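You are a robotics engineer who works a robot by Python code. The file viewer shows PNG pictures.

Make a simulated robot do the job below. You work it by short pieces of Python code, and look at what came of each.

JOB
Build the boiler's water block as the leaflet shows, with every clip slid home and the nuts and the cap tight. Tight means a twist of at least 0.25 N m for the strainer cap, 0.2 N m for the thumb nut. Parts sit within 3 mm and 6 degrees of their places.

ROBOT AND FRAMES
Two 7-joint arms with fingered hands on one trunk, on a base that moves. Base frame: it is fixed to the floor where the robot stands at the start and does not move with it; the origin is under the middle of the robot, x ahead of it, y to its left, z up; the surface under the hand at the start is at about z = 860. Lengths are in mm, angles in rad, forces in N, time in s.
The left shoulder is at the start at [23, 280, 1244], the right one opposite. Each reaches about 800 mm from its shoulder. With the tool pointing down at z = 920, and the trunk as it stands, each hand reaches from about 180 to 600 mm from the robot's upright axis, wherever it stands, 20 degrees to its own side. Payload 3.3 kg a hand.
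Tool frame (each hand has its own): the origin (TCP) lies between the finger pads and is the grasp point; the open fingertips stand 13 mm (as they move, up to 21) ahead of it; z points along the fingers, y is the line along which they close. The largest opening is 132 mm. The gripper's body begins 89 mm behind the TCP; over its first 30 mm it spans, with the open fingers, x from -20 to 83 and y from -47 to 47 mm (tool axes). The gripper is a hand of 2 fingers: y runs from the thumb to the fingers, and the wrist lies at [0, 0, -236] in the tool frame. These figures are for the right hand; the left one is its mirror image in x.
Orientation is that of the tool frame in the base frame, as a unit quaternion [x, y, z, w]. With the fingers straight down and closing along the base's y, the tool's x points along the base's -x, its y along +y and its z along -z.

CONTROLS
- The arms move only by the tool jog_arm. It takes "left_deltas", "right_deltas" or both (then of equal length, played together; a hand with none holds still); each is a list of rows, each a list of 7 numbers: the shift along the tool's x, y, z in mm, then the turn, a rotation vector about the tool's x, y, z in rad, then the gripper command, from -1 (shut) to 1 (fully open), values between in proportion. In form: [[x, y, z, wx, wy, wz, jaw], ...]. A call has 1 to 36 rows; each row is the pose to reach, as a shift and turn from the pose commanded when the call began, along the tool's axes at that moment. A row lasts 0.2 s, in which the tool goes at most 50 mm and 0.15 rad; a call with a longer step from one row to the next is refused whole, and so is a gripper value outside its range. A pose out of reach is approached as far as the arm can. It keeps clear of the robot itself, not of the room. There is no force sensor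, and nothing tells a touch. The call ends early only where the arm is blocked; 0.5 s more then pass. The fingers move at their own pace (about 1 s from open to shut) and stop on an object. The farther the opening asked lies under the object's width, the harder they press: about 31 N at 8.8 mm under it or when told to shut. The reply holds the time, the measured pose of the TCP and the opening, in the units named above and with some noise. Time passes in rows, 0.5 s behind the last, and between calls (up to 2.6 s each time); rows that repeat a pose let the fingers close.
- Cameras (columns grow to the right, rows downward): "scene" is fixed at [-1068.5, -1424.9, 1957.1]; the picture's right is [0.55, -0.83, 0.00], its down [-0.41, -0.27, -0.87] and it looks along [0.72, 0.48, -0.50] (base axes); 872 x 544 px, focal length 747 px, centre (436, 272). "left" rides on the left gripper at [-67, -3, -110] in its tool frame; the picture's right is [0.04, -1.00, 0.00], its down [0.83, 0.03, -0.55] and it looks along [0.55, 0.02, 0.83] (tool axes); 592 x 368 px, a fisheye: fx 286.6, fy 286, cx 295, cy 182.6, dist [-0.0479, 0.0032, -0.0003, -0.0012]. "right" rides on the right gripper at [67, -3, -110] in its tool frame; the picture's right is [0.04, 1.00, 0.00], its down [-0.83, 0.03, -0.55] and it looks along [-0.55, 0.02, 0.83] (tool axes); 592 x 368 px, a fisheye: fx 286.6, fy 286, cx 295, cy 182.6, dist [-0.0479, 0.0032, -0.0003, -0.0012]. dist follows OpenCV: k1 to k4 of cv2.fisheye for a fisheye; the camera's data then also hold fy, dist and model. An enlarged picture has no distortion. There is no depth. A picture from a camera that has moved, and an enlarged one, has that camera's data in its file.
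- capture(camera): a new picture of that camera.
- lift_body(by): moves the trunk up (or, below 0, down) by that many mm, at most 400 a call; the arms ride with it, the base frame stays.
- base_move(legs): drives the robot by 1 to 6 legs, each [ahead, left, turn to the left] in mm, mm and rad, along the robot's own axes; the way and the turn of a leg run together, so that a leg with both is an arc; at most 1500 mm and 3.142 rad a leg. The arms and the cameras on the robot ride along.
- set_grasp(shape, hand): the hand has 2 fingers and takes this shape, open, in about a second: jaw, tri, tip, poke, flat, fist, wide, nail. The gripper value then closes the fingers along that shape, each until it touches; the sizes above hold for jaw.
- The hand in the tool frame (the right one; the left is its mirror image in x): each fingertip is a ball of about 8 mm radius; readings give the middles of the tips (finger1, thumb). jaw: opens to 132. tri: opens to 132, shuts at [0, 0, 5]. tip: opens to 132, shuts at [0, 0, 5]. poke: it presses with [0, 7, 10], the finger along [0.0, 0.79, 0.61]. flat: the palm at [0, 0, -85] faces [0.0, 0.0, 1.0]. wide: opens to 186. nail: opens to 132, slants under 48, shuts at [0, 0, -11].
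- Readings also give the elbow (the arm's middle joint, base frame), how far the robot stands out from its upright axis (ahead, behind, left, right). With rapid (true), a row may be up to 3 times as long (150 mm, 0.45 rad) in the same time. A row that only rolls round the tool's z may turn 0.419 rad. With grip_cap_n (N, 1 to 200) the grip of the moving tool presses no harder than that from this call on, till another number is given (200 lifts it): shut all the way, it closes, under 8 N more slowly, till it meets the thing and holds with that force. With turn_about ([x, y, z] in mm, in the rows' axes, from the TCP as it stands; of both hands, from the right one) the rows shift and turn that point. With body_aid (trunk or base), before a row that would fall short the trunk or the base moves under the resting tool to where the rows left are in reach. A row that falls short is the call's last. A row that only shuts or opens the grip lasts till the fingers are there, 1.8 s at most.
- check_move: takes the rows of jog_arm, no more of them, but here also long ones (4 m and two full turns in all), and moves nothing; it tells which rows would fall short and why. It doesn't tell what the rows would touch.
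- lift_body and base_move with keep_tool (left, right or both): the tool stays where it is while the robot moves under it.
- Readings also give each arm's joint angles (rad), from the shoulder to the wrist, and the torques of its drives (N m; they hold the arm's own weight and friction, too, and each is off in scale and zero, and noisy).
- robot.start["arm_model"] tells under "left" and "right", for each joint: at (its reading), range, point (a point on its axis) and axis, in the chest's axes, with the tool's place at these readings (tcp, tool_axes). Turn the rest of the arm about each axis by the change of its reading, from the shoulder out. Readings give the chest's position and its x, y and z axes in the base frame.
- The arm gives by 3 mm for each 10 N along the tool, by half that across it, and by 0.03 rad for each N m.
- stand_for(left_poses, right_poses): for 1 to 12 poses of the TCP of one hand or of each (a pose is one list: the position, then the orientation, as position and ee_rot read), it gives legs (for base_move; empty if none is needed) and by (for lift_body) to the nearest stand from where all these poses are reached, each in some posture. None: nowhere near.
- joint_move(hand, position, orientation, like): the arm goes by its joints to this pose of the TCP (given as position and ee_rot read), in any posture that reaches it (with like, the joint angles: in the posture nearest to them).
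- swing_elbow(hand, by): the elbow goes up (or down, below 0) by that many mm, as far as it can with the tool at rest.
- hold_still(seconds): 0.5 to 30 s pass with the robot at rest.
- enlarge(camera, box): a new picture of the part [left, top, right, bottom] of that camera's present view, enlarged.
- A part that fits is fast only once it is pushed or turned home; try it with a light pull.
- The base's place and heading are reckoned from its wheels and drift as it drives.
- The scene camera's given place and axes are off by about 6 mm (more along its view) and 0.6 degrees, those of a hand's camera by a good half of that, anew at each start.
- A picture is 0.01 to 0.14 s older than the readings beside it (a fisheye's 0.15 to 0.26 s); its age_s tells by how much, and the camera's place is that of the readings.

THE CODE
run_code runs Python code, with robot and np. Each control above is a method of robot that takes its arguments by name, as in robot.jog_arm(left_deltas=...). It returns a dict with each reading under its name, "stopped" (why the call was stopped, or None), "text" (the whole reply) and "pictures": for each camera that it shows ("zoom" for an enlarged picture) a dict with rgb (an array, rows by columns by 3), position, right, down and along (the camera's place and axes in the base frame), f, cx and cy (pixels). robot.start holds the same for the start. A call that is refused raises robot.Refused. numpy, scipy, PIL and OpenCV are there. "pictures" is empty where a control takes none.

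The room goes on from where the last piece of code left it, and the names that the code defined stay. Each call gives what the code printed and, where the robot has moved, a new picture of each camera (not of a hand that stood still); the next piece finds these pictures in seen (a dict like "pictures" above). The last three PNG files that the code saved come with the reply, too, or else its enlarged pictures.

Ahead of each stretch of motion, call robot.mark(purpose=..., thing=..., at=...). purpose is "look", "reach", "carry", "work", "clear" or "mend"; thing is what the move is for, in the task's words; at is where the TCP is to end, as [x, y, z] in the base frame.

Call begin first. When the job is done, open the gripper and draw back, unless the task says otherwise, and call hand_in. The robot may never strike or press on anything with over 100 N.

Request:
begin()

```text
The code runs in /workdir/runs/start0.
t: 0.0
left_position: [444.0, 173.0, 1047.3]
left_ee_rot: [0.0, 1.0, 0.0, 0.001]
left_width: 131.8
left_shape: jaw
left_fingertips: [[-0.7, 74.2, 5.4], [0.1, -75.2, 4.9]]
left_joint angles: [2.115, 0.199, -2.068, 1.422, -1.272, 0.565, -1.963]
left_joint torques: [13.34, 0.02, 4.81, -3.09, 0.01, -0.1, -0.02]
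left_elbow: [280.9, 313.5, 1378.9]
right_position: [363.6, -187.8, 1065.9]
right_ee_rot: [0.0, 1.0, 0.0, -0.001]
right_width: 131.7
right_shape: jaw
right_fingertips: [[0.3, 73.3, 4.8], [0.2, -74.7, 4.3]]
right_joint angles: [2.269, 0.377, -2.005, 1.909, -1.208, 0.538, 1.492]
right_joint torques: [12.22, 0.13, 3.66, -2.41, -0.05, 0.0, 0.03]
right_elbow: [246.4, -359.7, 1409.1]
trunk travel left (down, up): [-525.0, 236.0]
robot x, y, heading: [1.8, 0.3, -0.003]
stands out: [535.0, 280.0, 385.0, 429.0]
chest position: [8.3, 0.3, 1243.9]
chest axes: [[0.9998, 0.0, -0.0187], [0.0, 1.0, 0.0002], [0.0187, -0.0002, 0.9998]]
at 0 s; pictures: scene, right, left
```

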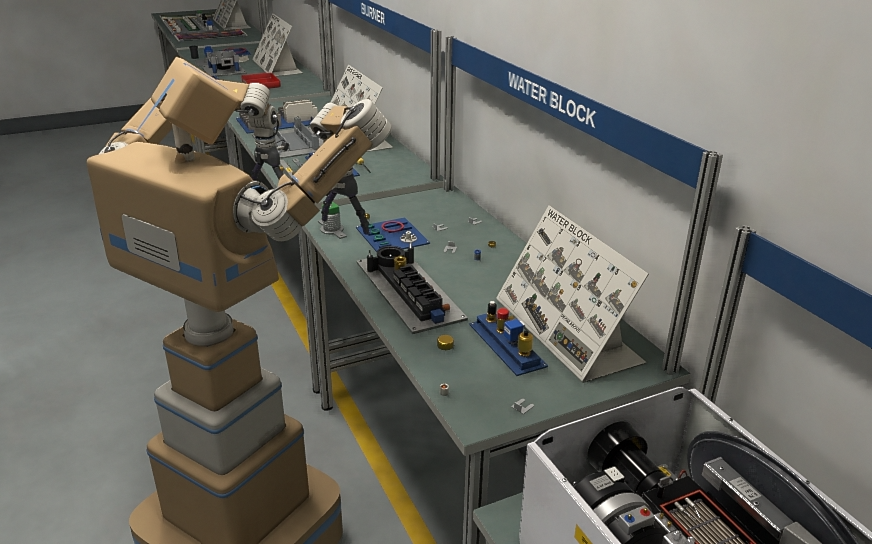

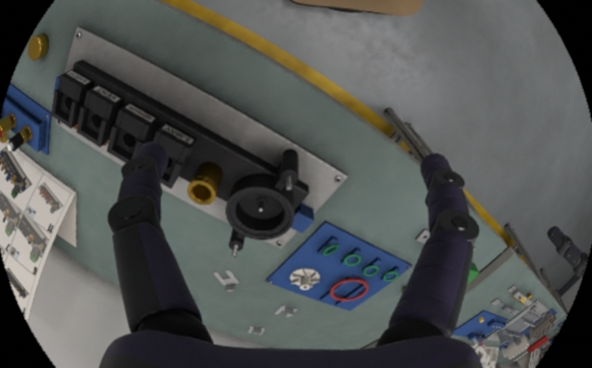

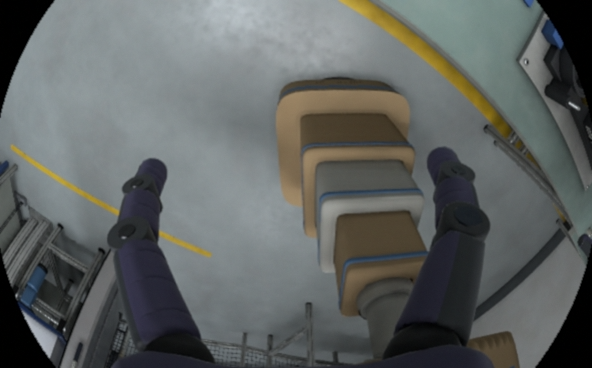

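```python
import json
print(robot.start.keys())
print(robot.start['text'] if 'text' in robot.start else '')
print(robot.start['arm_model'])
for k,v in robot.start['pictures'].items():
    print(k,{a:b for a,b in v.items() if a!='rgb'})
r=robot.enlarge(camera='scene',box=[490,195,660,390])
print({a:b for a,b in r['pictures']['zoom'].items() if a!='rgb'}, r['pictures']['zoom']['rgb'].shape)
```

```text
dict_keys(['stopped', 'text', 't', 'left_position', 'left_ee_rot', 'left_width', 'left_shape', 'left_fingertips', 'left_joint angles', 'left_joint torques', 'left_elbow', 'right_position', 'right_ee_rot', 'right_width', 'right_shape', 'right_fingertips', 'right_joint angles', 'right_joint torques', 'right_elbow', 'trunk travel left (down, up)', 'robot x, y, heading', 'stands out', 'chest position', 'chest axes', 'pictures', 'arm_model'])
t: 0.0
left_position: [444.0, 173.0, 1047.3]
left_ee_rot: [0.0, 1.0, 0.0, 0.001]
left_width: 131.8
left_shape: jaw
left_fingertips: [[-0.7, 74.2, 5.4], [0.1, -75.2, 4.9]]
left_joint angles: [2.115, 0.199, -2.068, 1.422, -1.272, 0.565, -1.963]
left_joint torques: [13.34, 0.02, 4.81, -3.09, 0.01, -0.1, -0.02]
left_elbow: [280.9, 313.5, 1378.9]
right_position: [363.6, -187.8, 1065.9]
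right_ee_rot: [0.0, 1.0, 0.0, -0.001]
right_width: 131.7
right_shape: jaw
right_fingertips: [[0.3, 73.3, 4.8], [0.2, -74.7, 4.3]]
right_joint angles: [2.269, 0.377, -2.005, 1.909, -1.208, 0.538, 1.492]
right_joint torques: [12.22, 0.13, 3.66, -2.41, -0.05, 0.0, 0.03]
right_elbow: [246.4, -359.7, 1409.1]
trunk travel left (down, up): [-525.0, 236.0]
robot x, y, heading: [1.8, 0.3, -0.003]
stands out: [535.0, 280.0, 385.0, 429.0]
chest position: [8.3, 0.3, 1243.9]
chest axes: [[0.9998, 0.0, -0.0187], [0.0, 1.0, 0.0002], [0.0187, -0.0002, 0.9998]]
{'left': {'at': [2.11604, 0.19967, -2.06752, 1.42262, -1.27304, 0.56531, -1.96384], 'range': [[-1.15192, 2.96706], [-0.40143, 2.56563], [-2.56563, 2.56563], [0.03491, 2.51327], [-1.46608, 1.46608], [-2.00713, 2.00713], [-3.00197, 3.00197]], 'point': [[14.9, 214.5, 0.9], [14.9, 280.5, 0.8], [88.0, 297.9, 45.5], [269.6, 313.9, 140.9], [393.7, 160.1, 109.8], [430.0, 174.6, 50.8], [431.2, 174.6, -4.2]], 'axis': [[0.0, -1.0, 0.0002], [-0.5221, 0.0002, 0.8529], [-0.8359, -0.1985, -0.5117], [0.3784, 0.4668, -0.7993], [-0.7681, -0.3236, -0.5526], [-0.3828, 0.9238, -0.0088], [-0.0219, 0.0004, 0.9998]], 'slides': [False, False, False, False, False, False, False], 'tcp': [435.2, 174.5, -185.5], 'tool_axes': [[-0.9998, 0.0001, -0.0219], [0.0001, 1.0, -0.0004], [0.0219, -0.0004, -0.9998]]}, 'right': {'at': [2.26823, 0.37769, -2.00573, 1.90974, -1.20847, 0.53739, 1.49208], 'range': [[-1.15192, 2.96706], [-0.40143, 2.56563], [-2.56563, 2.56563], [0.03491, 2.51327], [-1.46608, 1.46608], [-2.00713, 2.00713], [-3.00197, 3.00197]], 'point': [[14.9, -213.9, 1.0], [14.9, -279.9, 1.0], [77.0, -312.1, 53.4], [236.6, -363.4, 172.7], [312.3, -183.6, 128.4], [349.7, -186.5, 68.4], [350.9, -186.6, 13.4]], 'axis': [[0.0, -1.0, 0.0002], [0.6453, -0.0002, -0.7639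], [0.71, -0.3687, 0.5999], [-0.4666, 0.3918, 0.793], [0.845, -0.0675, 0.5305], [0.079, 0.9969, 0.001], [0.0219, -0.0007, -0.9998]], 'slides': [False, False, False, False, False, False, False], 'tcp': [354.9, -186.7, -167.9], 'tool_axes': [[-0.9998, 0.0003, -0.0219], [0.0003, 1.0, -0.0007], [0.0219, -0.0007, -0.9998]]}}
scene {'position': array([-1068.5, -1424.9,  1957.1]), 'right': array([ 0.5521, -0.8338,  0.    ]), 'down': array([-0.4133, -0.2737, -0.8685]), 'along': array([ 0.7241,  0.4795, -0.4958]), 'f': 747.3, 'cx': 436.0, 'cy': 272.0, 'age_s': 0.109}
right {'position': array([ 297.6, -190.5, 1176.8]), 'right': array([-4.060e-02,  9.992e-01, -2.000e-04]), 'down': array([0.8344, 0.0341, 0.5502]), 'along': array([ 0.5498,  0.0221, -0.8351]), 'f': 286.6, 'cx': 295.0, 'cy': 182.6, 'fy': 286.0, 'dist': array([-0.0479,  0.0032, -0.0003, -0.0012]), 'model': 'fisheye', 'age_s': 0.202}
left {'position': array([ 510.5,  172.1, 1156.7]), 'right': array([-4.080e-02, -9.992e-01,  6.000e-04]), 'down': array([-0.8314,  0.0343,  0.5546]), 'along': array([-0.5541,  0.0221, -0.8321]), 'f': 286.6, 'cx': 295.0, 'cy': 182.6, 'fy': 286.0, 'dist': array([-0.0479,  0.0032, -0.0003, -0.0012]), 'model': 'fisheye', 'age_s': 0.207}
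{'position': array([-1068.5, -1424.9,  1957.1]), 'right': array([ 0.5521, -0.8338,  0.    ]), 'down': array([-0.4133, -0.2737, -0.8685]), 'along': array([ 0.7241,  0.4795, -0.4958]), 'f': 2084.8, 'cx': 48.2, 'cy': 214.8, 'age_s': 0.109} (544, 872, 3)
at 0 s; pictures: 002_zoom.png
```

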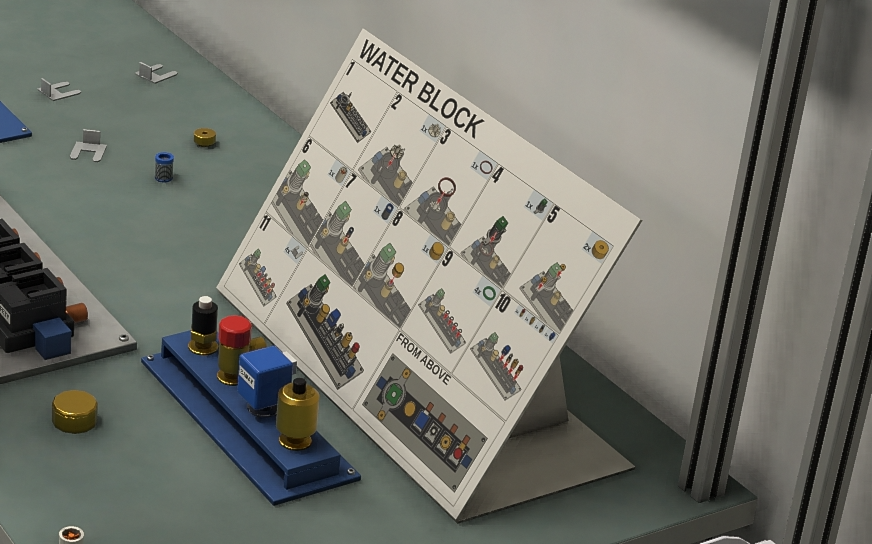

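```python
from PIL import Image
import cv2
def zoom(cam,box,name=None):
    r=robot.enlarge(camera=cam,box=box)
    p=r['pictures']['zoom']
    if name: Image.fromarray(p['rgb']).save(name)
    return p
Z1=zoom('scene',[510,205,655,295],'z1.png')
Z2=zoom('scene',[495,250,640,340],'z2.png')
Z3=zoom('scene',[500,295,645,385],'z3.png')
```

```text
at 0 s; pictures: z1.png, z2.png, z3.png
```

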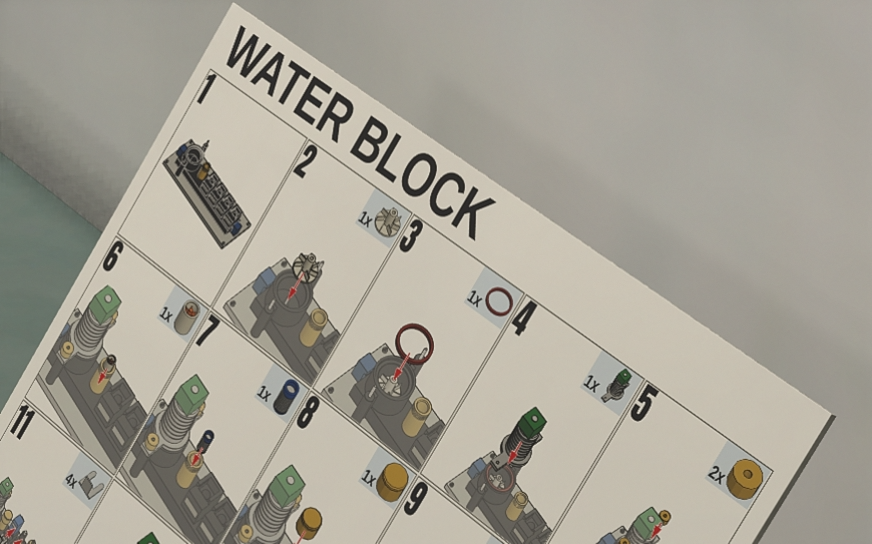

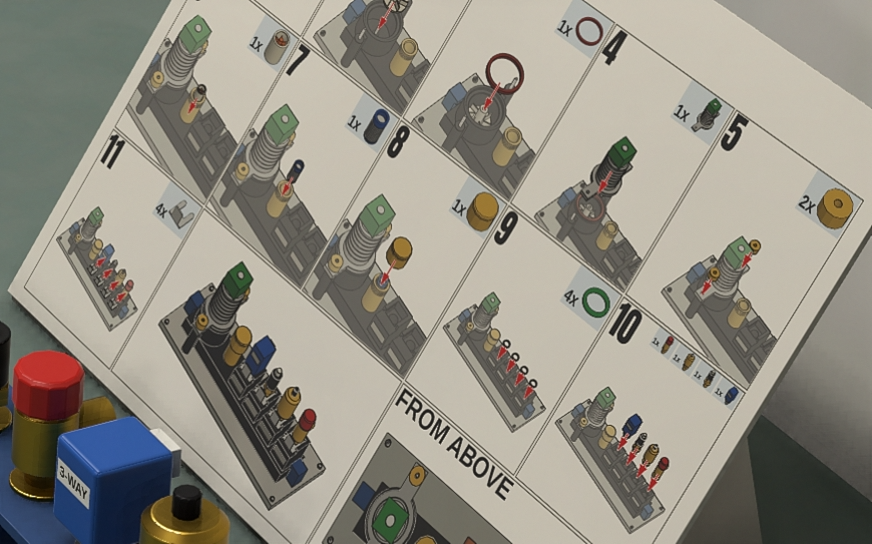

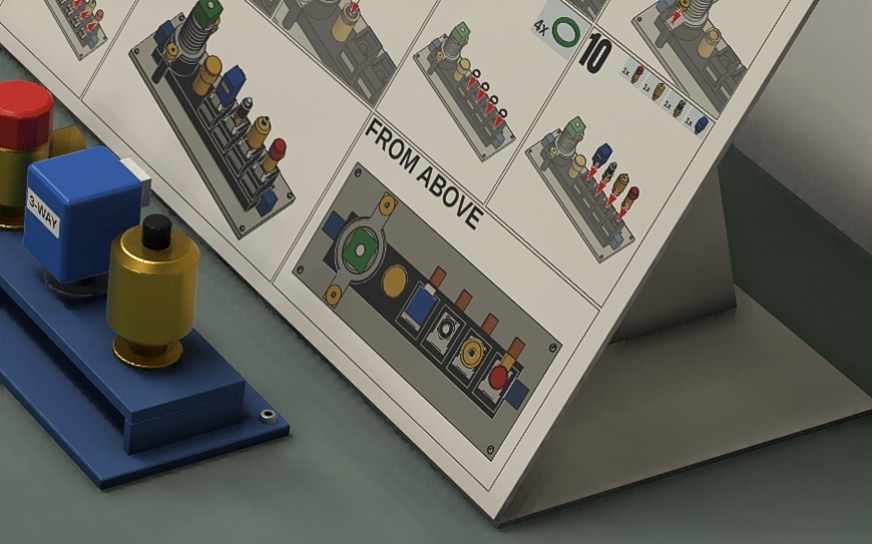

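```python
A=zoom('scene',[300,185,445,275],'z1.png')
B=zoom('scene',[345,235,490,335],'z2.png')
C=zoom('scene',[410,200,555,290],'z3.png')
```

```text
at 0 s; pictures: z1.png, z2.png, z3.png
```

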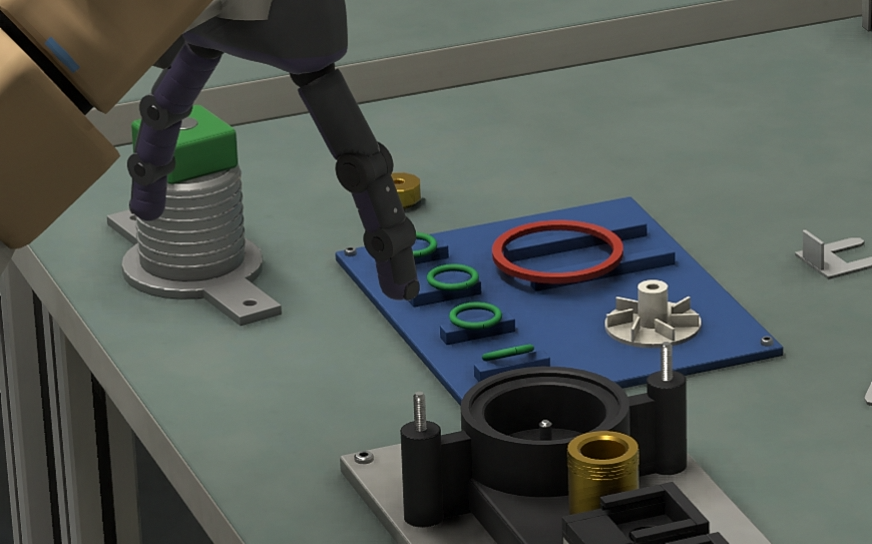

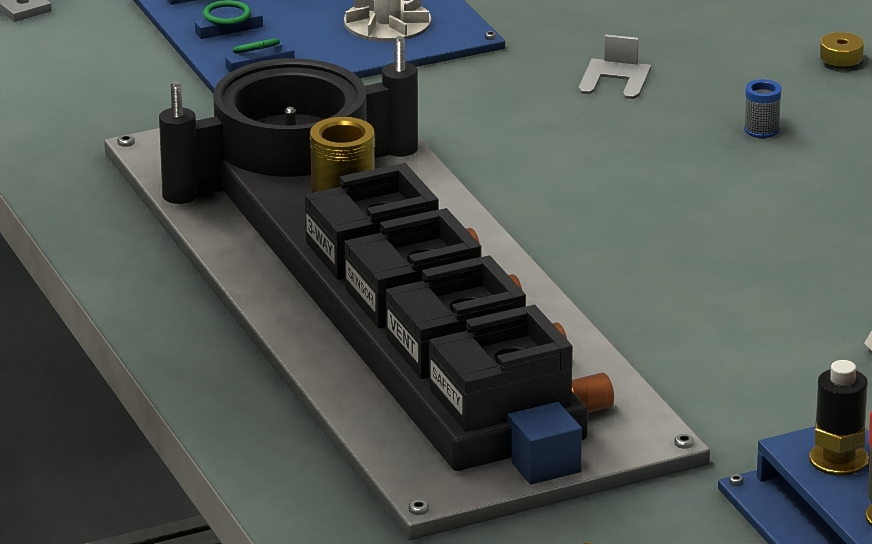

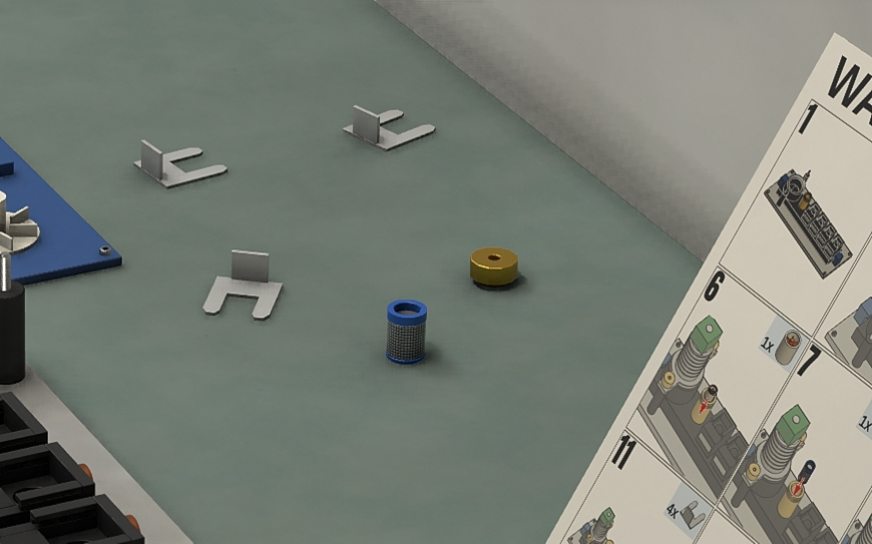

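```python
D=zoom('scene',[420,290,565,380],'z1.png')
E=zoom('scene',[410,350,555,440],'z2.png')
F=zoom('right',[30,20,360,260],'z3.png')
```

```text
at 0 s; pictures: z1.png, z2.png, z3.png
```

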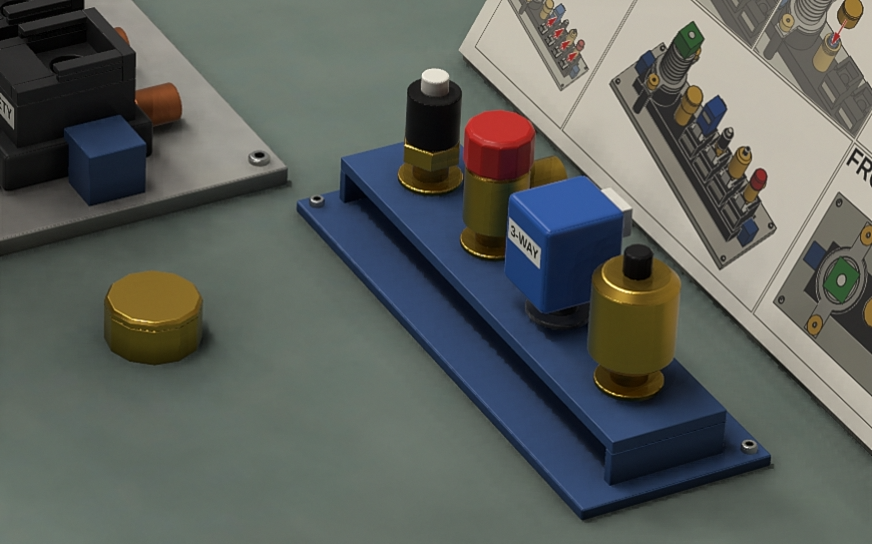

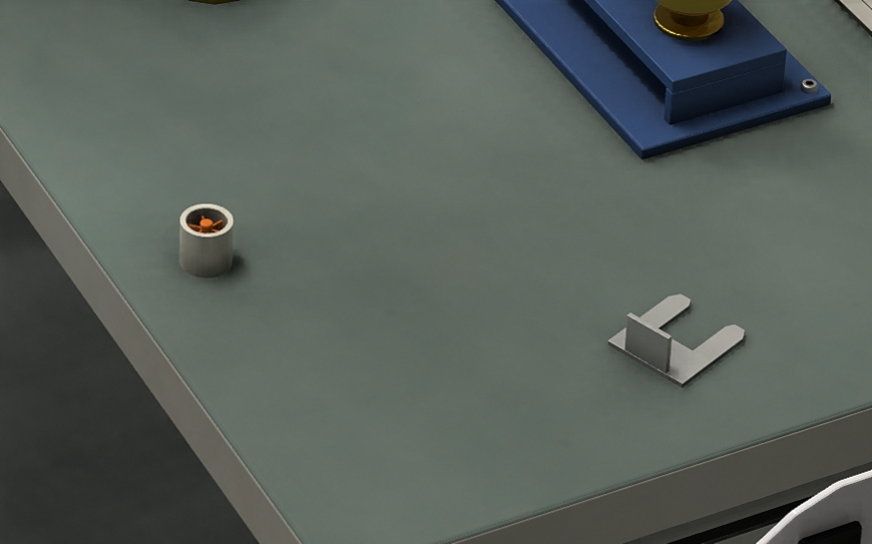

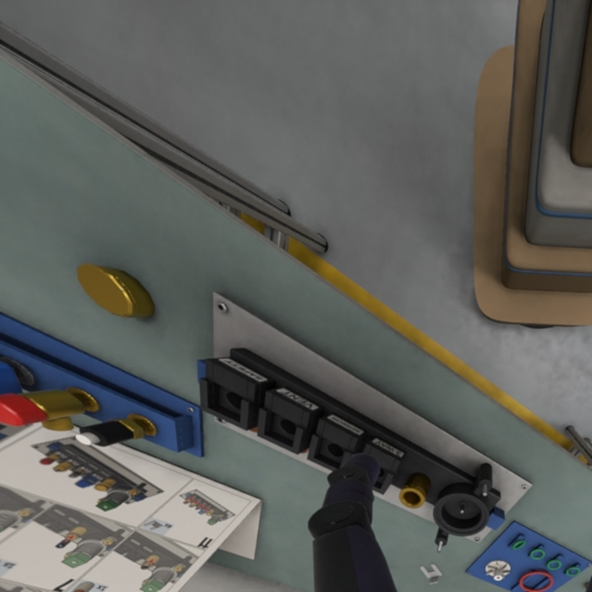

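```python
import numpy as np, cv2
from PIL import Image, ImageDraw
from scipy.spatial.transform import Rotation as Rot
np.set_printoptions(precision=2,suppress=True,linewidth=160)
def ray(p,u,v):
    R=np.array([p['right'],p['down'],p['along']]).T
    if p.get('model')=='fisheye':
        x=(u-p['cx'])/p['f']; y=(v-p['cy'])/p['fy']
        td=np.hypot(x,y); k=p['dist']; t=td
        for _ in range(20):
            t=td/(1+k[0]*t**2+k[1]*t**4+k[2]*t**6+k[3]*t**8)
        d=np.array([x/td*np.sin(t),y/td*np.sin(t),np.cos(t)]) if td>1e-9 else np.array([0,0,1.])
    else:
        d=np.array([(u-p['cx'])/p['f'],(v-p['cy'])/p['f'],1.])
    d=R@d
    return np.array(p['position'],float),d/np.linalg.norm(d)
def onz(p,u,v,z):
    o,d=ray(p,u,v); return o+d*(z-o[2])/d[2]
def proj(p,X):
    X=np.asarray(X,float)
    R=np.array([p['right'],p['down'],p['along']])
    c=(X-p['position'])@R.T
    if p.get('model')=='fisheye':
        r=np.hypot(c[...,0],c[...,1]); t=np.arctan2(r,c[...,2]); k=p['dist']
        td=t*(1+k[0]*t**2+k[1]*t**4+k[2]*t**6+k[3]*t**8)
        s=td/np.maximum(r,1e-9)
        return np.stack([p['cx']+p['f']*c[...,0]*s,p['cy']+p['fy']*c[...,1]*s],-1)
    return np.stack([p['cx']+p['f']*c[...,0]/c[...,2],p['cy']+p['f']*c[...,1]/c[...,2]],-1)
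def tri(*obs):
    A_=np.zeros((3,3));b=np.zeros(3);rs=[]
    for p,u,v in obs:
        o,d=ray(p,u,v);M=np.eye(3)-np.outer(d,d);A_+=M;b+=M@o;rs.append((o,M))
    X=np.linalg.solve(A_,b)
    return X,[round(float(np.linalg.norm(M@(X-o))),2) for o,M in rs]
S0=robot.start['pictures']['scene']; R0=robot.start['pictures']['right']
for n,(u,v) in dict(fl=(303,228),fr=(464,448),br=(688,373),bl=(452,191)).items():
    print(n,onz(S0,u,v,860))
print({a:b for a,b in F.items() if a!='rgb'})
# plate screws
for n,a,b in [('screw near right',(B,418,506),(F,223,307)),('screw near left',(B,126,140),(F,524,487)),('cap',(D,154,295),(F,104,289))]:
    print(n,tri(a,b))
```

```text
fl [535.65 164.04 860.  ]
fr [ -54.26 -823.67  860.  ]
br [  460.22 -1136.23   860.  ]
bl [1063.95  -82.93  860.  ]
{'position': array([ 297.6, -190.5, 1176.8]), 'right': array([-0.04,  1.  , -0.  ]), 'down': array([0.83, 0.03, 0.55]), 'along': array([ 0.55,  0.02, -0.84]), 'f': 228.3, 'cx': 489.4, 'cy': 489.4, 'age_s': 0.202}
screw near right (array([ 273.3 , -476.99,  855.44]), [9.56, 9.56])
screw near left (array([ 499.81, -116.8 ,  843.69]), [10.07, 10.07])
cap (array([ 264.59, -580.02,  866.01]), [9.02, 9.02])
at 0 s; pictures: none, as the robot has not moved
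```

```python
def zc(cam,u,v,w,name=None):
    return zoom(cam,[int(u-w/2),int(v-w/2),int(u+w/2),int(v+w/2)],name)
G1=zc('right',105,105,100,'z1.png')
G2=zc('right',250,200,120,'z2.png')
G3=zc('right',345,270,120,'z3.png')
for g in (G1,G2,G3): print(g['f'],g['cx'],g['cy'],g['rgb'].shape,g['along'])
```

```text
725.3 984.2 596.9 (592, 592, 3) [ 0.55  0.02 -0.84]
1307.3 521.1 207.0 (592, 592, 3) [ 0.55  0.02 -0.84]
1136.7 56.7 -109.5 (592, 592, 3) [ 0.55  0.02 -0.84]
at 0 s; pictures: z1.png, z2.png, z3.png
```

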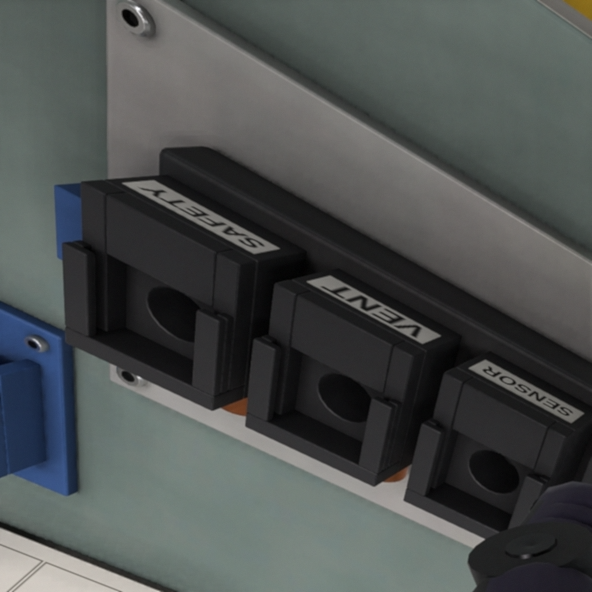

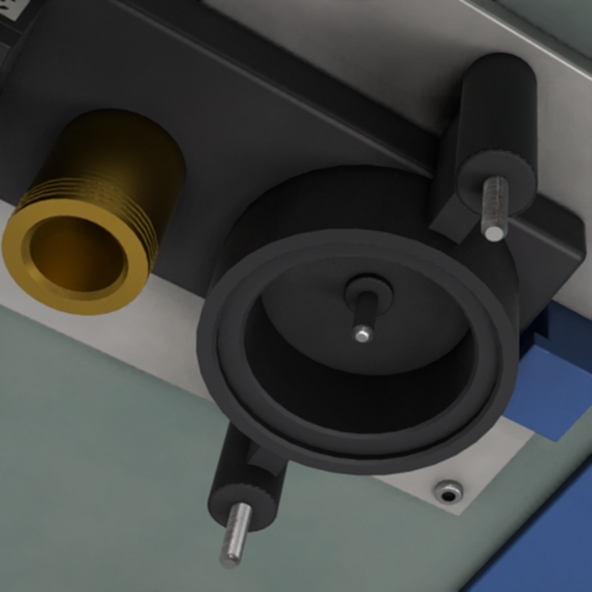

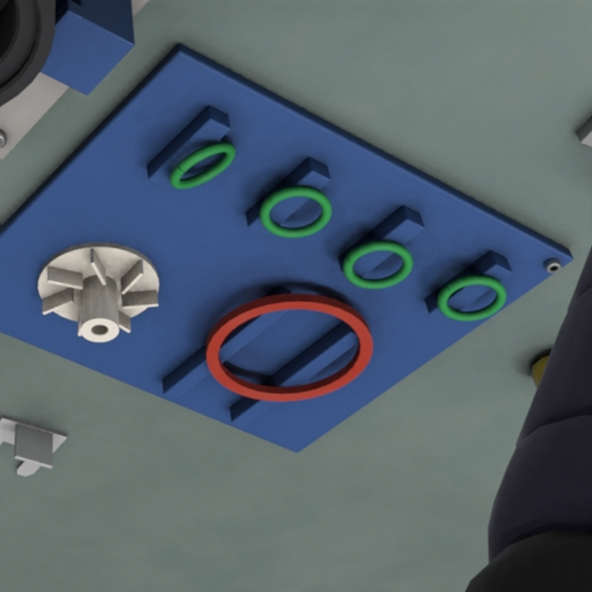

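```python
H1=zc('right',30,200,100,'z1.png')
H2=zc('right',145,175,110,'z2.png')
H3=zc('right',265,300,110,'z3.png')
```

```text
Traceback (most recent call last):
  File "code7", line 2, in <module>
    H1=zc('right',30,200,100,'z1.png')
  File "code6", line 3, in zc
    return zoom(cam,[int(u-w/2),int(v-w/2),int(u+w/2),int(v+w/2)],name)
  File "code2", line 5, in zoom
    r=robot.enlarge(camera=cam,box=box)
Refused: -20 is not a number from 0 to 592
at 0 s; pictures: none, as the robot has not moved
```

```python
# mosaic of scene zooms -> rectified leaflet
def z2s(p,u,v): # zoom px -> scene px
    return (u-p['cx'])/p['f']*S0['f']+S0['cx'],(v-p['cy'])/p['f']*S0['f']+S0['cy']
cs=np.float32([z2s(Z1,233,3),z2s(Z1,833,415),z2s(Z3,497,522),z2s(Z2,9,291)])
W_,H_=1600,1250
Hm=cv2.getPerspectiveTransform(np.float32([[0,0],[W_,0],[W_,H_],[0,H_]]),cs)
g=np.stack(np.meshgrid(np.arange(W_),np.arange(H_)),-1).astype(np.float32)
sp=cv2.perspectiveTransform(g.reshape(-1,1,2),Hm).reshape(H_,W_,2)
out=np.zeros((H_,W_,3),np.uint8)
for p in (Z1,Z2,Z3):
    mx=((sp[...,0]-S0['cx'])/S0['f']*p['f']+p['cx']).astype(np.float32); my=((sp[...,1]-S0['cy'])/S0['f']*p['f']+p['cy']).astype(np.float32)
    ok=(mx>=0)&(mx<871)&(my>=0)&(my<543)
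    w=cv2.remap(p['rgb'],mx,my,cv2.INTER_CUBIC); out[ok]=w[ok]
Image.fromarray(out).save('leaf.png')
Image.fromarray(out[800:1250,300:1600]).resize((1950,675),Image.LANCZOS).save('leaf2.png')
```

```text
at 0 s; pictures: leaf.png, leaf2.png
```

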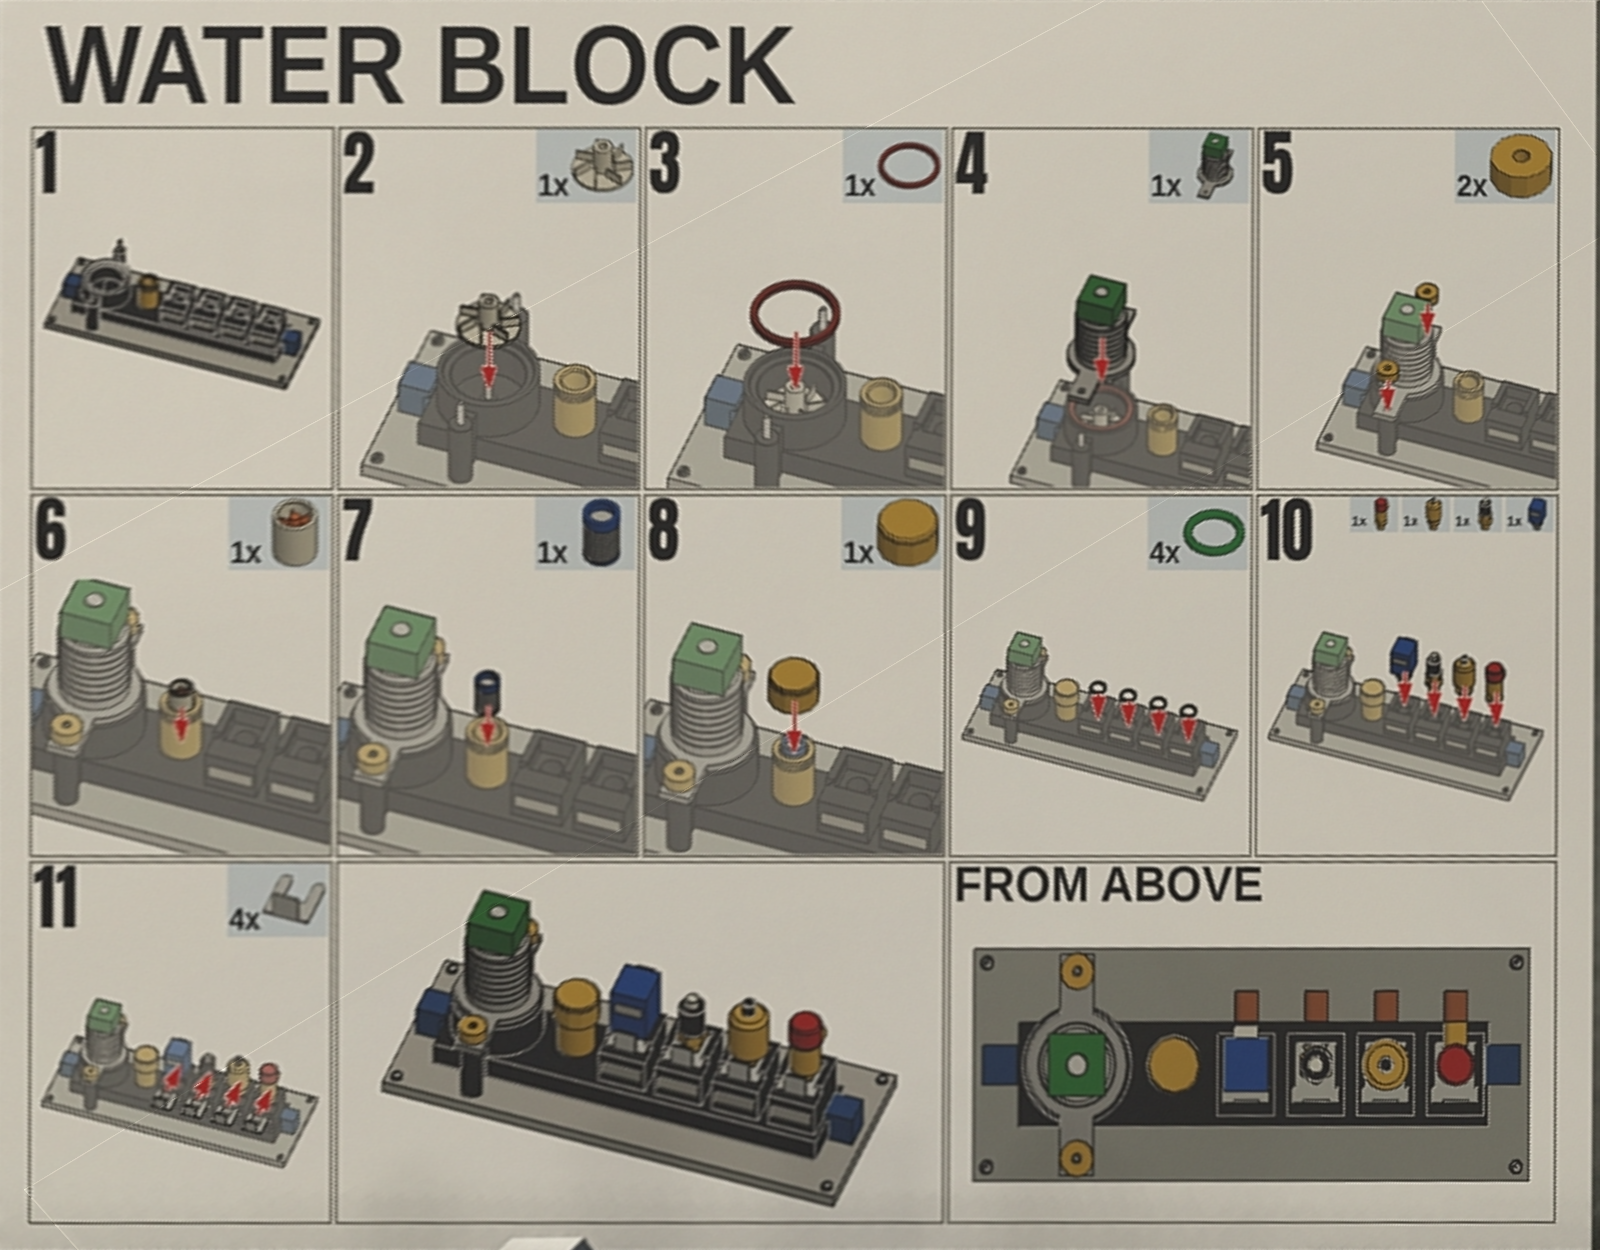

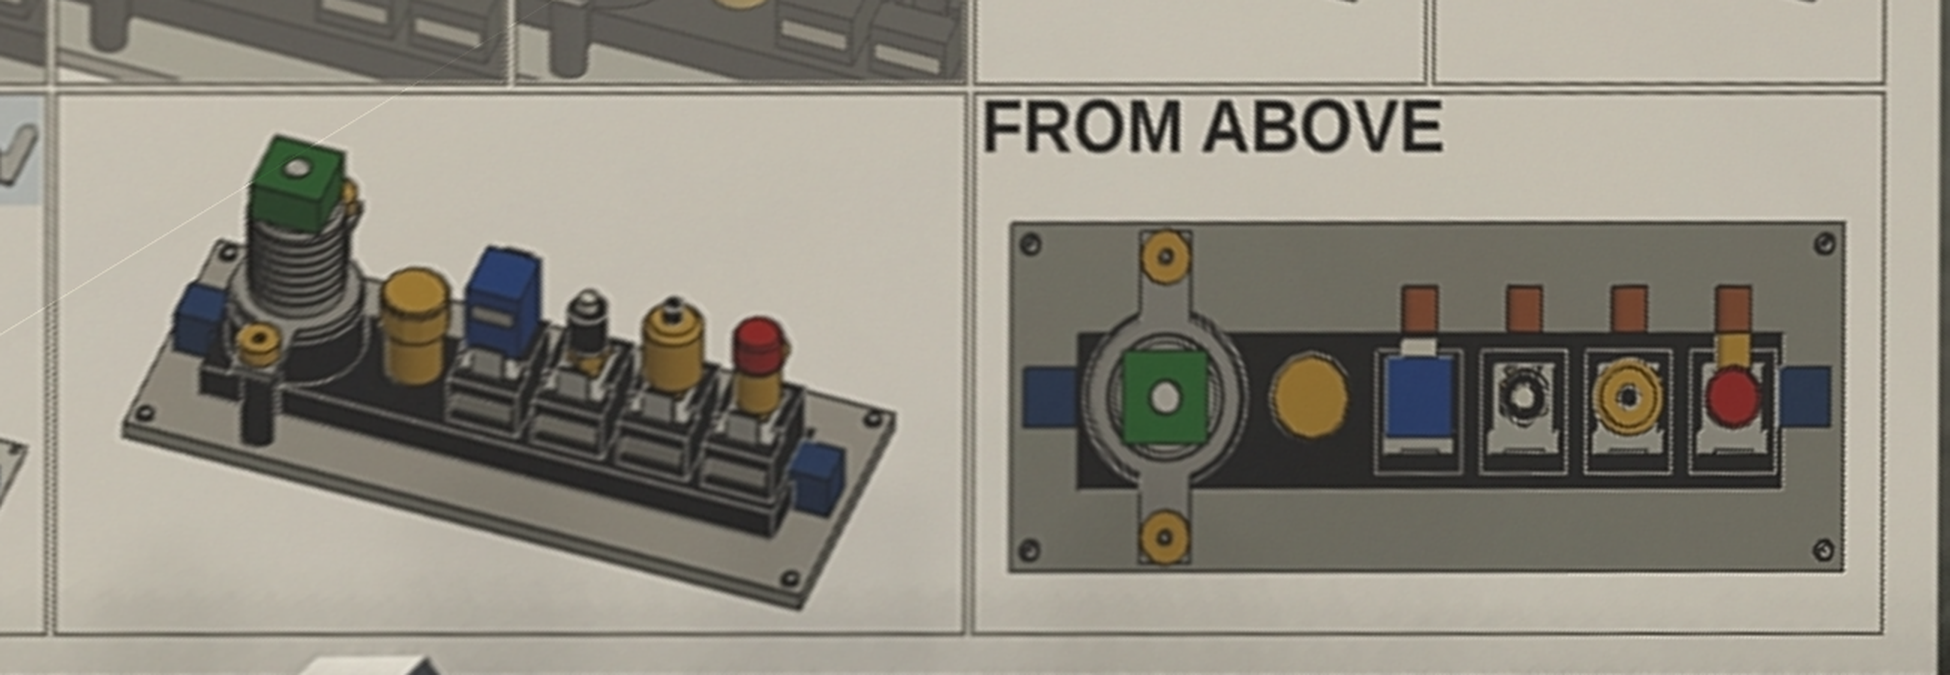

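```python
def zc(cam,u,v,w,name=None):
    W,H=(872,544) if cam=='scene' else (592,368)
    h=w*544/872 if cam=='scene' else w
    l=int(np.clip(u-w/2,0,W-w)); t=int(np.clip(v-h/2,0,H-h))
    return zoom(cam,[l,t,int(l+w),int(t+h)],name)
H1=zc('right',440,190,110,'z1.png')
H2=zc('right',145,175,110,'z2.png')
H3=zc('right',265,300,110,'z3.png')
```

```text
at 0 s; pictures: z1.png, z2.png, z3.png
```

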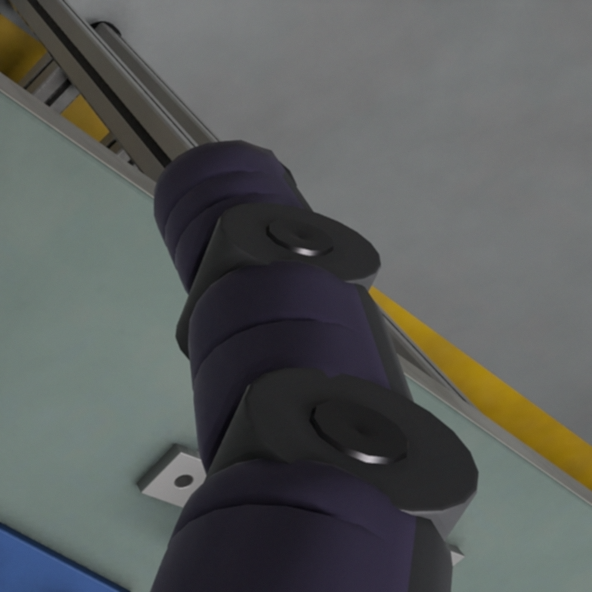

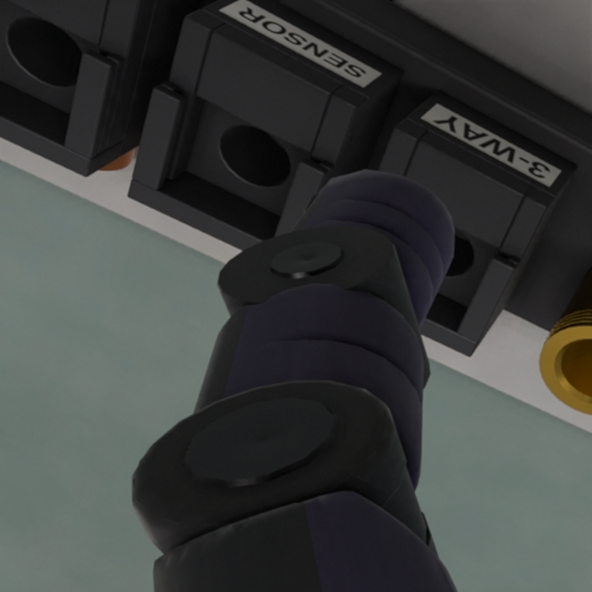

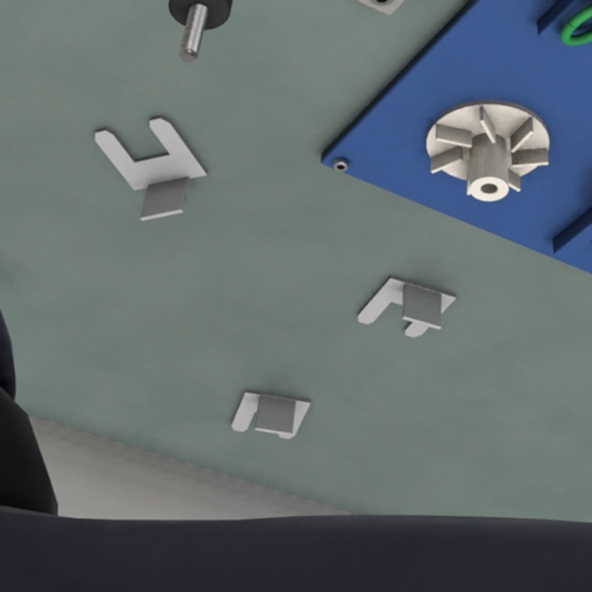

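```python
from scipy.optimize import least_squares
def corr(p,dt,dr):
    q=dict(p); Rm=Rot.from_rotvec(dr).as_matrix()
    q['position']=np.array(p['position'])+dt
    for k in('right','down','along'): q[k]=Rm@np.array(p[k])
    return q
M={'scrNR':((B,418,506),(G1,131,17)),'scrFR':((B,684,440),(G1,128,376)),'scrNL':((B,126,140),(F,524,487)),
'studN':((B,176,85),(G2,493,234)),'studF':((B,400,38),(G2,229,561)),'shaft':((B,290,110),(G2,362,335)),'brass':((B,342,131),(G2,76,256)),
'trayS1':((A,350,250),(G3,553,267)),'imp':((A,652,287),(G3,99,329)),'trayS2':((A,766,340),(H3,340,166)),'rackS':((D,317,201),(G1,36,343)),'ear':((A,249,303),(H1,184,480)),
'c1a':((C,284,284),(H3,207,175)),'c2a':((C,168,186),(H3,391,278)),'c3a':((C,388,149),(H3,245,392))}
# careful: c1 corner identity checked by residual
st=robot.start
Rr=Rot.from_quat(st['right_ee_rot']).as_matrix()
tips=[np.array(st['right_position'])+Rr@np.array(t) for t in st['right_fingertips']]
print(tips,[proj(A,t) for t in tips])
for k,(a,b) in M.items(): print(k,tri(a,b))
```

```text
[array([ 363.29, -114.5 , 1061.1 ]), array([ 363.39, -262.5 , 1061.6 ])] [array([174.2 , 157.62]), array([423.95, 233.08])]
scrNR (array([ 272.91, -477.85,  856.39]), [10.14, 10.14])
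scrFR (array([ 397.19, -551.32,  856.7 ]), [11.14, 11.14])
scrNL (array([ 499.81, -116.8 ,  843.69]), [10.07, 10.07])
studN (array([ 464.04, -184.77,  917.76]), [11.33, 11.33])
studF (array([ 568.77, -256.42,  925.11]), [11.23, 11.23])
shaft (array([ 516.86, -220.63,  890.74]), [11.49, 11.49])
brass (array([ 475.86, -285.7 ,  915.64]), [10.83, 10.83])
trayS1 (array([697.33,  51.31, 839.83]), [12.11, 12.11])
imp (array([ 695.95, -155.32,  877.03]), [11.99, 11.99])
trayS2 (array([ 714.28, -217.03,  854.87]), [12.22, 12.22])
rackS (array([ 386.42, -587.97,  852.  ]), [10.69, 10.69])
ear (array([641.38,  79.91, 815.97]), [9.57, 9.57])
c1a (array([ 782.19, -286.03,  818.71]), [6.69, 6.69])
c2a (array([ 806.54, -195.33,  848.77]), [11.7, 11.7])
c3a (array([ 914.47, -271.45,  848.21]), [11.42, 11.42])
at 0 s; pictures: none, as the robot has not moved
```

```python
M.pop('c1a'); M.pop('ear'); M.pop('scrNL')
def res(x):
    out=[]
    for k,(a,b) in M.items():
        pa=corr(a[0],x[:3],x[3:6]); pb=corr(b[0],x[6:9],x[9:12])
        X,_=tri((pa,)+a[1:],(pb,)+b[1:])
        out+=list((proj(pa,X)-a[1:])/1.5)+list((proj(pb,X)-b[1:])/1.5)
        if k in('c2a','c3a'): out.append((X[2]-861.5)/3)
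    pa=corr(A,x[:3],x[3:6])
    for t,uv in zip(tips,[(147,203),(398,283)]): out+=list((proj(pa,t)-uv)/3)
    Xs={k:tri((corr(a[0],x[:3],x[3:6]),)+a[1:],(corr(b[0],x[6:9],x[9:12]),)+b[1:])[0] for k,(a,b) in M.items()}
    out+=[(Xs['scrNR'][2]-Xs['scrFR'][2])/.5,(Xs['studN'][2]-Xs['studF'][2])/.5,(Xs['trayS1'][2]-Xs['trayS2'][2])/.5,(Xs['trayS1'][2]-Xs['rackS'][2])/1]
    out+=list(x[:3]/6)+list(x[3:6]/0.008)+list(x[6:9]/3)+list(x[9:12]/0.006)
    return np.array(out)
s=least_squares(res,np.zeros(12),x_scale=[1,1,1,.001,.001,.001]*2); xs=s.x
print(xs[:3],np.degrees(xs[3:6]),xs[6:9],np.degrees(xs[9:]),s.cost)
sc=lambda p:corr(p,xs[:3],xs[3:6])
Xs={k:tri((sc(a[0]),)+a[1:],(corr(b[0],xs[6:9],xs[9:12]),)+b[1:]) for k,(a,b) in M.items()}
for k in Xs: print(k,Xs[k])
pNR=onz(sc(B),418,506,870);pNL=onz(sc(B),126,140,870);pFR=onz(sc(B),684,440,870)
print(pNL-pNR,pFR-pNR,np.degrees(np.arctan2(*(pNL-pNR)[1::-1])),np.degrees(np.arctan2(*(pFR-pNR)[1::-1])))
```

```text
[5.17 1.6  3.33] [ 0.01 -0.57 -0.17] [-1.38  0.6   3.83] [-0.24 -0.32 -0.11] 7.772478423943943
scrNR (array([ 280.4 , -477.79,  872.16]), [0.1, 0.1])
scrFR (array([ 403.44, -553.28,  871.74]), [0.42, 0.42])
studN (array([ 465.13, -190.67,  937.89]), [0.4, 0.4])
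studF (array([ 577.11, -259.89,  938.34]), [0.28, 0.28])
shaft (array([ 520.72, -225.17,  908.09]), [0.09, 0.09])
brass (array([ 481.04, -289.11,  931.36]), [0.44, 0.44])
trayS1 (array([687.52,  34.1 , 867.52]), [0.03, 0.03])
imp (array([ 708.24, -157.77,  888.92]), [0.1, 0.1])
trayS2 (array([ 725.59, -220.27,  867.65]), [0.42, 0.42])
rackS (array([ 392.68, -589.84,  866.98]), [0.04, 0.04])
c2a (array([ 822.41, -197.5 ,  859.77]), [0.04, 0.04])
c3a (array([ 932.49, -274.33,  859.51]), [0.08, 0.08])
[214.35 349.33   0.  ] [122.21 -76.05   0.  ] 58.46604511207985 -31.894677762364505
at 0 s; pictures: none, as the robot has not moved
```

```python
TH=np.radians(-31.6)
def Rz(a): return Rot.from_rotvec([0,0,a]).as_matrix()
def tob(X): return Rz(-TH)@np.asarray(X,float)
def fromb(X): return Rz(TH)@np.asarray(X,float)
Sx=sc(S0)
P0={}
for k in Xs: P0[k]=tob(Xs[k][0])
for k,(p,u,v,z) in dict(earN=(A,249,303,865),earF=(A,131,218,865),nut1=(A,400,181,872),nut2=(C,494,257,872),strainer=(C,407,307,888),
  clip1=(C,250,278,862),clip2=(C,152,176,862),clip3=(C,366,139,862),clip4=(E,648,361,862),turb=(E,207,219,878),cap=(D,154,295,878),
  red=(A,558,249,876),g2=(A,475,315,875),g3=(A,453,277,875),g1=(A,508,352,872),
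  sensorB=(D,430,176,890),safB=(D,494,240,890),wayB=(D,560,310,890),ventB=(D,629,380,890),
  fl=(S0,303,228,860),fr=(S0,464,448,860),br=(S0,688,373,860),bl=(S0,452,191,860),leafL=(Z2,9,291,860),leafR=(Z3,497,522,860),
  legL=(S0,328,408,0),yellow=(S0,420,520,0),sockSafety=(B,515,350,915)).items():
    P0[k]=tob(onz(sc(p),u,v,z))
for k,v in P0.items(): print(k,v.round(0))
Q=zoom('scene',[100,300,420,544],'z1.png')
Q2=zoom('scene',[430,380,760,544],'z2.png')
```

```text
scrNR [ 489. -260.  872.]
scrFR [ 634. -260.  872.]
studN [496.  81. 938.]
studF [628.  81. 938.]
shaft [561.  81. 908.]
brass [561.   6. 931.]
trayS1 [568. 389. 868.]
imp [686. 237. 889.]
trayS2 [733. 193. 868.]
rackS [ 644. -297.  867.]
c2a [804. 263. 860.]
c3a [938. 255. 860.]
earN [496. 354. 865.]
earF [471. 485. 865.]
nut1 [622. 454. 872.]
nut2 [915.  90. 872.]
strainer [831.  32. 888.]
clip1 [794. 140. 862.]
clip2 [799. 274. 862.]
clip3 [930. 267. 862.]
clip4 [ 574. -650.  862.]
turb [ 452. -522.  878.]
cap [ 539. -347.  878.]
red [667. 326. 876.]
g2 [597. 271. 875.]
g3 [602. 319. 875.]
g1 [599. 228. 872.]
sensorB [ 681. -331.  890.]
safB [ 682. -386.  890.]
wayB [ 681. -444.  890.]
ventB [ 681. -499.  890.]
fl [400. 469. 860.]
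fr [ 408. -709.  860.]
br [1023. -702.  860.]
bl [995. 546. 860.]
leafL [ 770. -200.  860.]
leafR [ 770. -623.  860.]
legL [458. 559.   0.]
yellow [ 559. -130.    0.]
sockSafety [ 563. -212.  915.]
at 0 s; pictures: z1.png, z2.png
```

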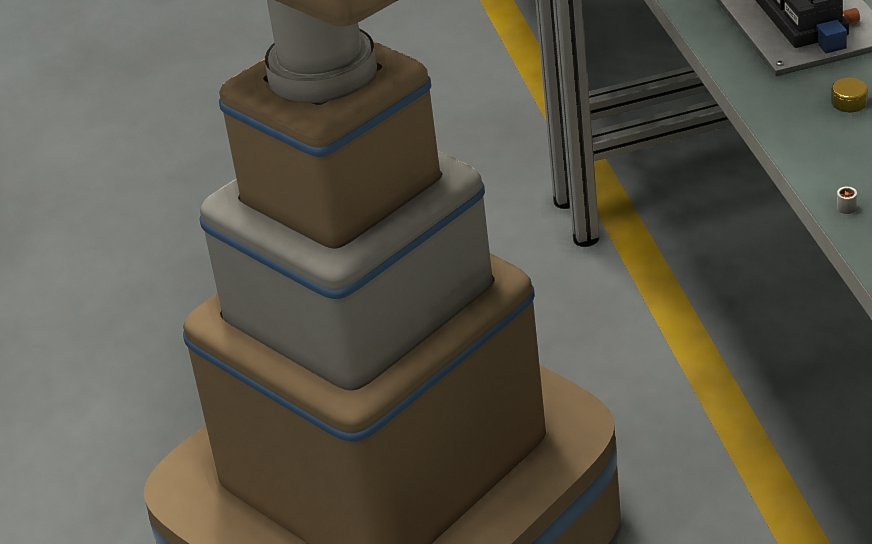

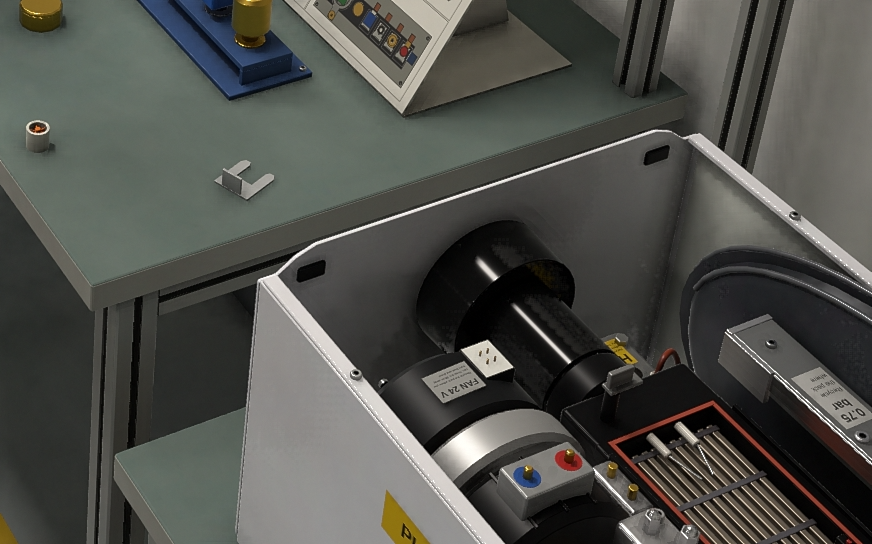

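```python
AM=robot.start['arm_model']
def fk(hand,q):
    m=AM[hand]; R=np.eye(3); t=np.zeros(3); pts=[];axs=[]
    for i in range(7):
        a=np.array(m['axis'][i]);a=a/np.linalg.norm(a); p=np.array(m['point'][i])
        pts.append(R@p+t);axs.append(R@a)
        Ri=Rot.from_rotvec(a*(q[i]-m['at'][i])).as_matrix()
        t=R@(p-Ri@p)+t; R=R@Ri
    return R@np.array(m['tcp'])+t, R@np.array(m['tool_axes']).T, np.array(pts),np.array(axs)
def ik(hand,p,Rt,q0,w=1e-3,margin=0.03):
    rng=np.array(AM[hand]['range'])
    def f(q):
        pp,RR,_,_=fk(hand,q)
        return np.r_[pp-p,300*Rot.from_matrix(RR@Rt.T).as_rotvec(),w*300*(q-q0)]
    q0=np.clip(np.array(q0,float),rng[:,0]+margin+1e-6,rng[:,1]-margin-1e-6)
    s=least_squares(f,q0,bounds=(rng[:,0]+margin,rng[:,1]-margin),max_nfev=60)
    e=f(s.x); return s.x,np.linalg.norm(e[:3]),np.linalg.norm(e[3:6])/300
for h in('left','right'):
    _,_,pts,axs=fk(h,np.zeros(7)); print(h);print(pts);print(axs);print(fk(h,np.zeros(7))[:2])
RD=Rot.from_quat([0,1,0,0]).as_matrix()
def Rb(yaw,lean=0,side=0): # tool down in bench frame, yaw about vertical; lean>0: fingers point further ahead (+u)
    return Rz(TH)@Rot.from_rotvec([0,-lean,0]).as_matrix()@Rot.from_rotvec([side,0,0]).as_matrix()@Rz(yaw)@RD
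def pose(pb,R): return list(map(float,fromb(pb)))+list(map(float,Rot.from_matrix(R).as_quat()))
for nm,pb in dict(clip3=[930,267,875],nut2=[915,90,870],strainer=[831,32,880],clip1=[794,140,875]).items():
    r=robot.stand_for(left_poses=[pose(pb,Rb(0))]); print(nm,r['text'])
```

```text
left
[[  14.9   214.5     0.9 ]
 [  14.83  280.5     0.93]
 [  15.14  280.53  -86.5 ]
 [  44.32  280.57 -290.18]
 [  16.77  280.5  -488.33]
 [  17.09  280.47 -559.1 ]
 [  17.31  280.44 -614.11]]
[[ 0. -1.  0.]
 [ 1.  0.  0.]
 [-0.  0.  1.]
 [ 0. -1.  0.]
 [ 1.  0.  0.]
 [ 0. -1.  0.]
 [-0.  0.  1.]]
(array([  18.05,  280.38, -795.45]), array([[-0.,  1.,  0.],
       [ 1.,  0., -0.],
       [-0.,  0., -1.]]))
right
[[  14.9  -213.9     1.  ]
 [  14.89 -279.9     1.02]
 [  15.19 -279.89  -86.38]
 [  44.28 -279.99 -290.07]
 [  16.74 -280.04 -488.22]
 [  17.06 -280.07 -558.98]
 [  17.27 -280.03 -613.99]]
[[ 0. -1.  0.]
 [-1. -0. -0.]
 [ 0. -0. -1.]
 [-0. -1.  0.]
 [-1.  0. -0.]
 [-0. -1.  0.]
 [ 0. -0. -1.]]
(array([  18.01, -280.12, -795.33]), array([[ 0.,  1.,  0.],
       [ 1.,  0., -0.],
       [-0.,  0., -1.]]))
clip3 legs: [[300.0, -150.0, 0.0], [0.0, 0.0, -1.047]]
by: -100.0
nut2 legs: [[225.0, -225.0, 0.0], [0.0, 0.0, -1.047]]
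by: -100.0
strainer legs: [[150.0, -225.0, 0.0], [0.0, 0.0, -1.047]]
by: -100.0
clip1 legs: [[150.0, -150.0, 0.0], [0.0, 0.0, -1.047]]
by: -100.0
at 0 s; pictures: scene
```

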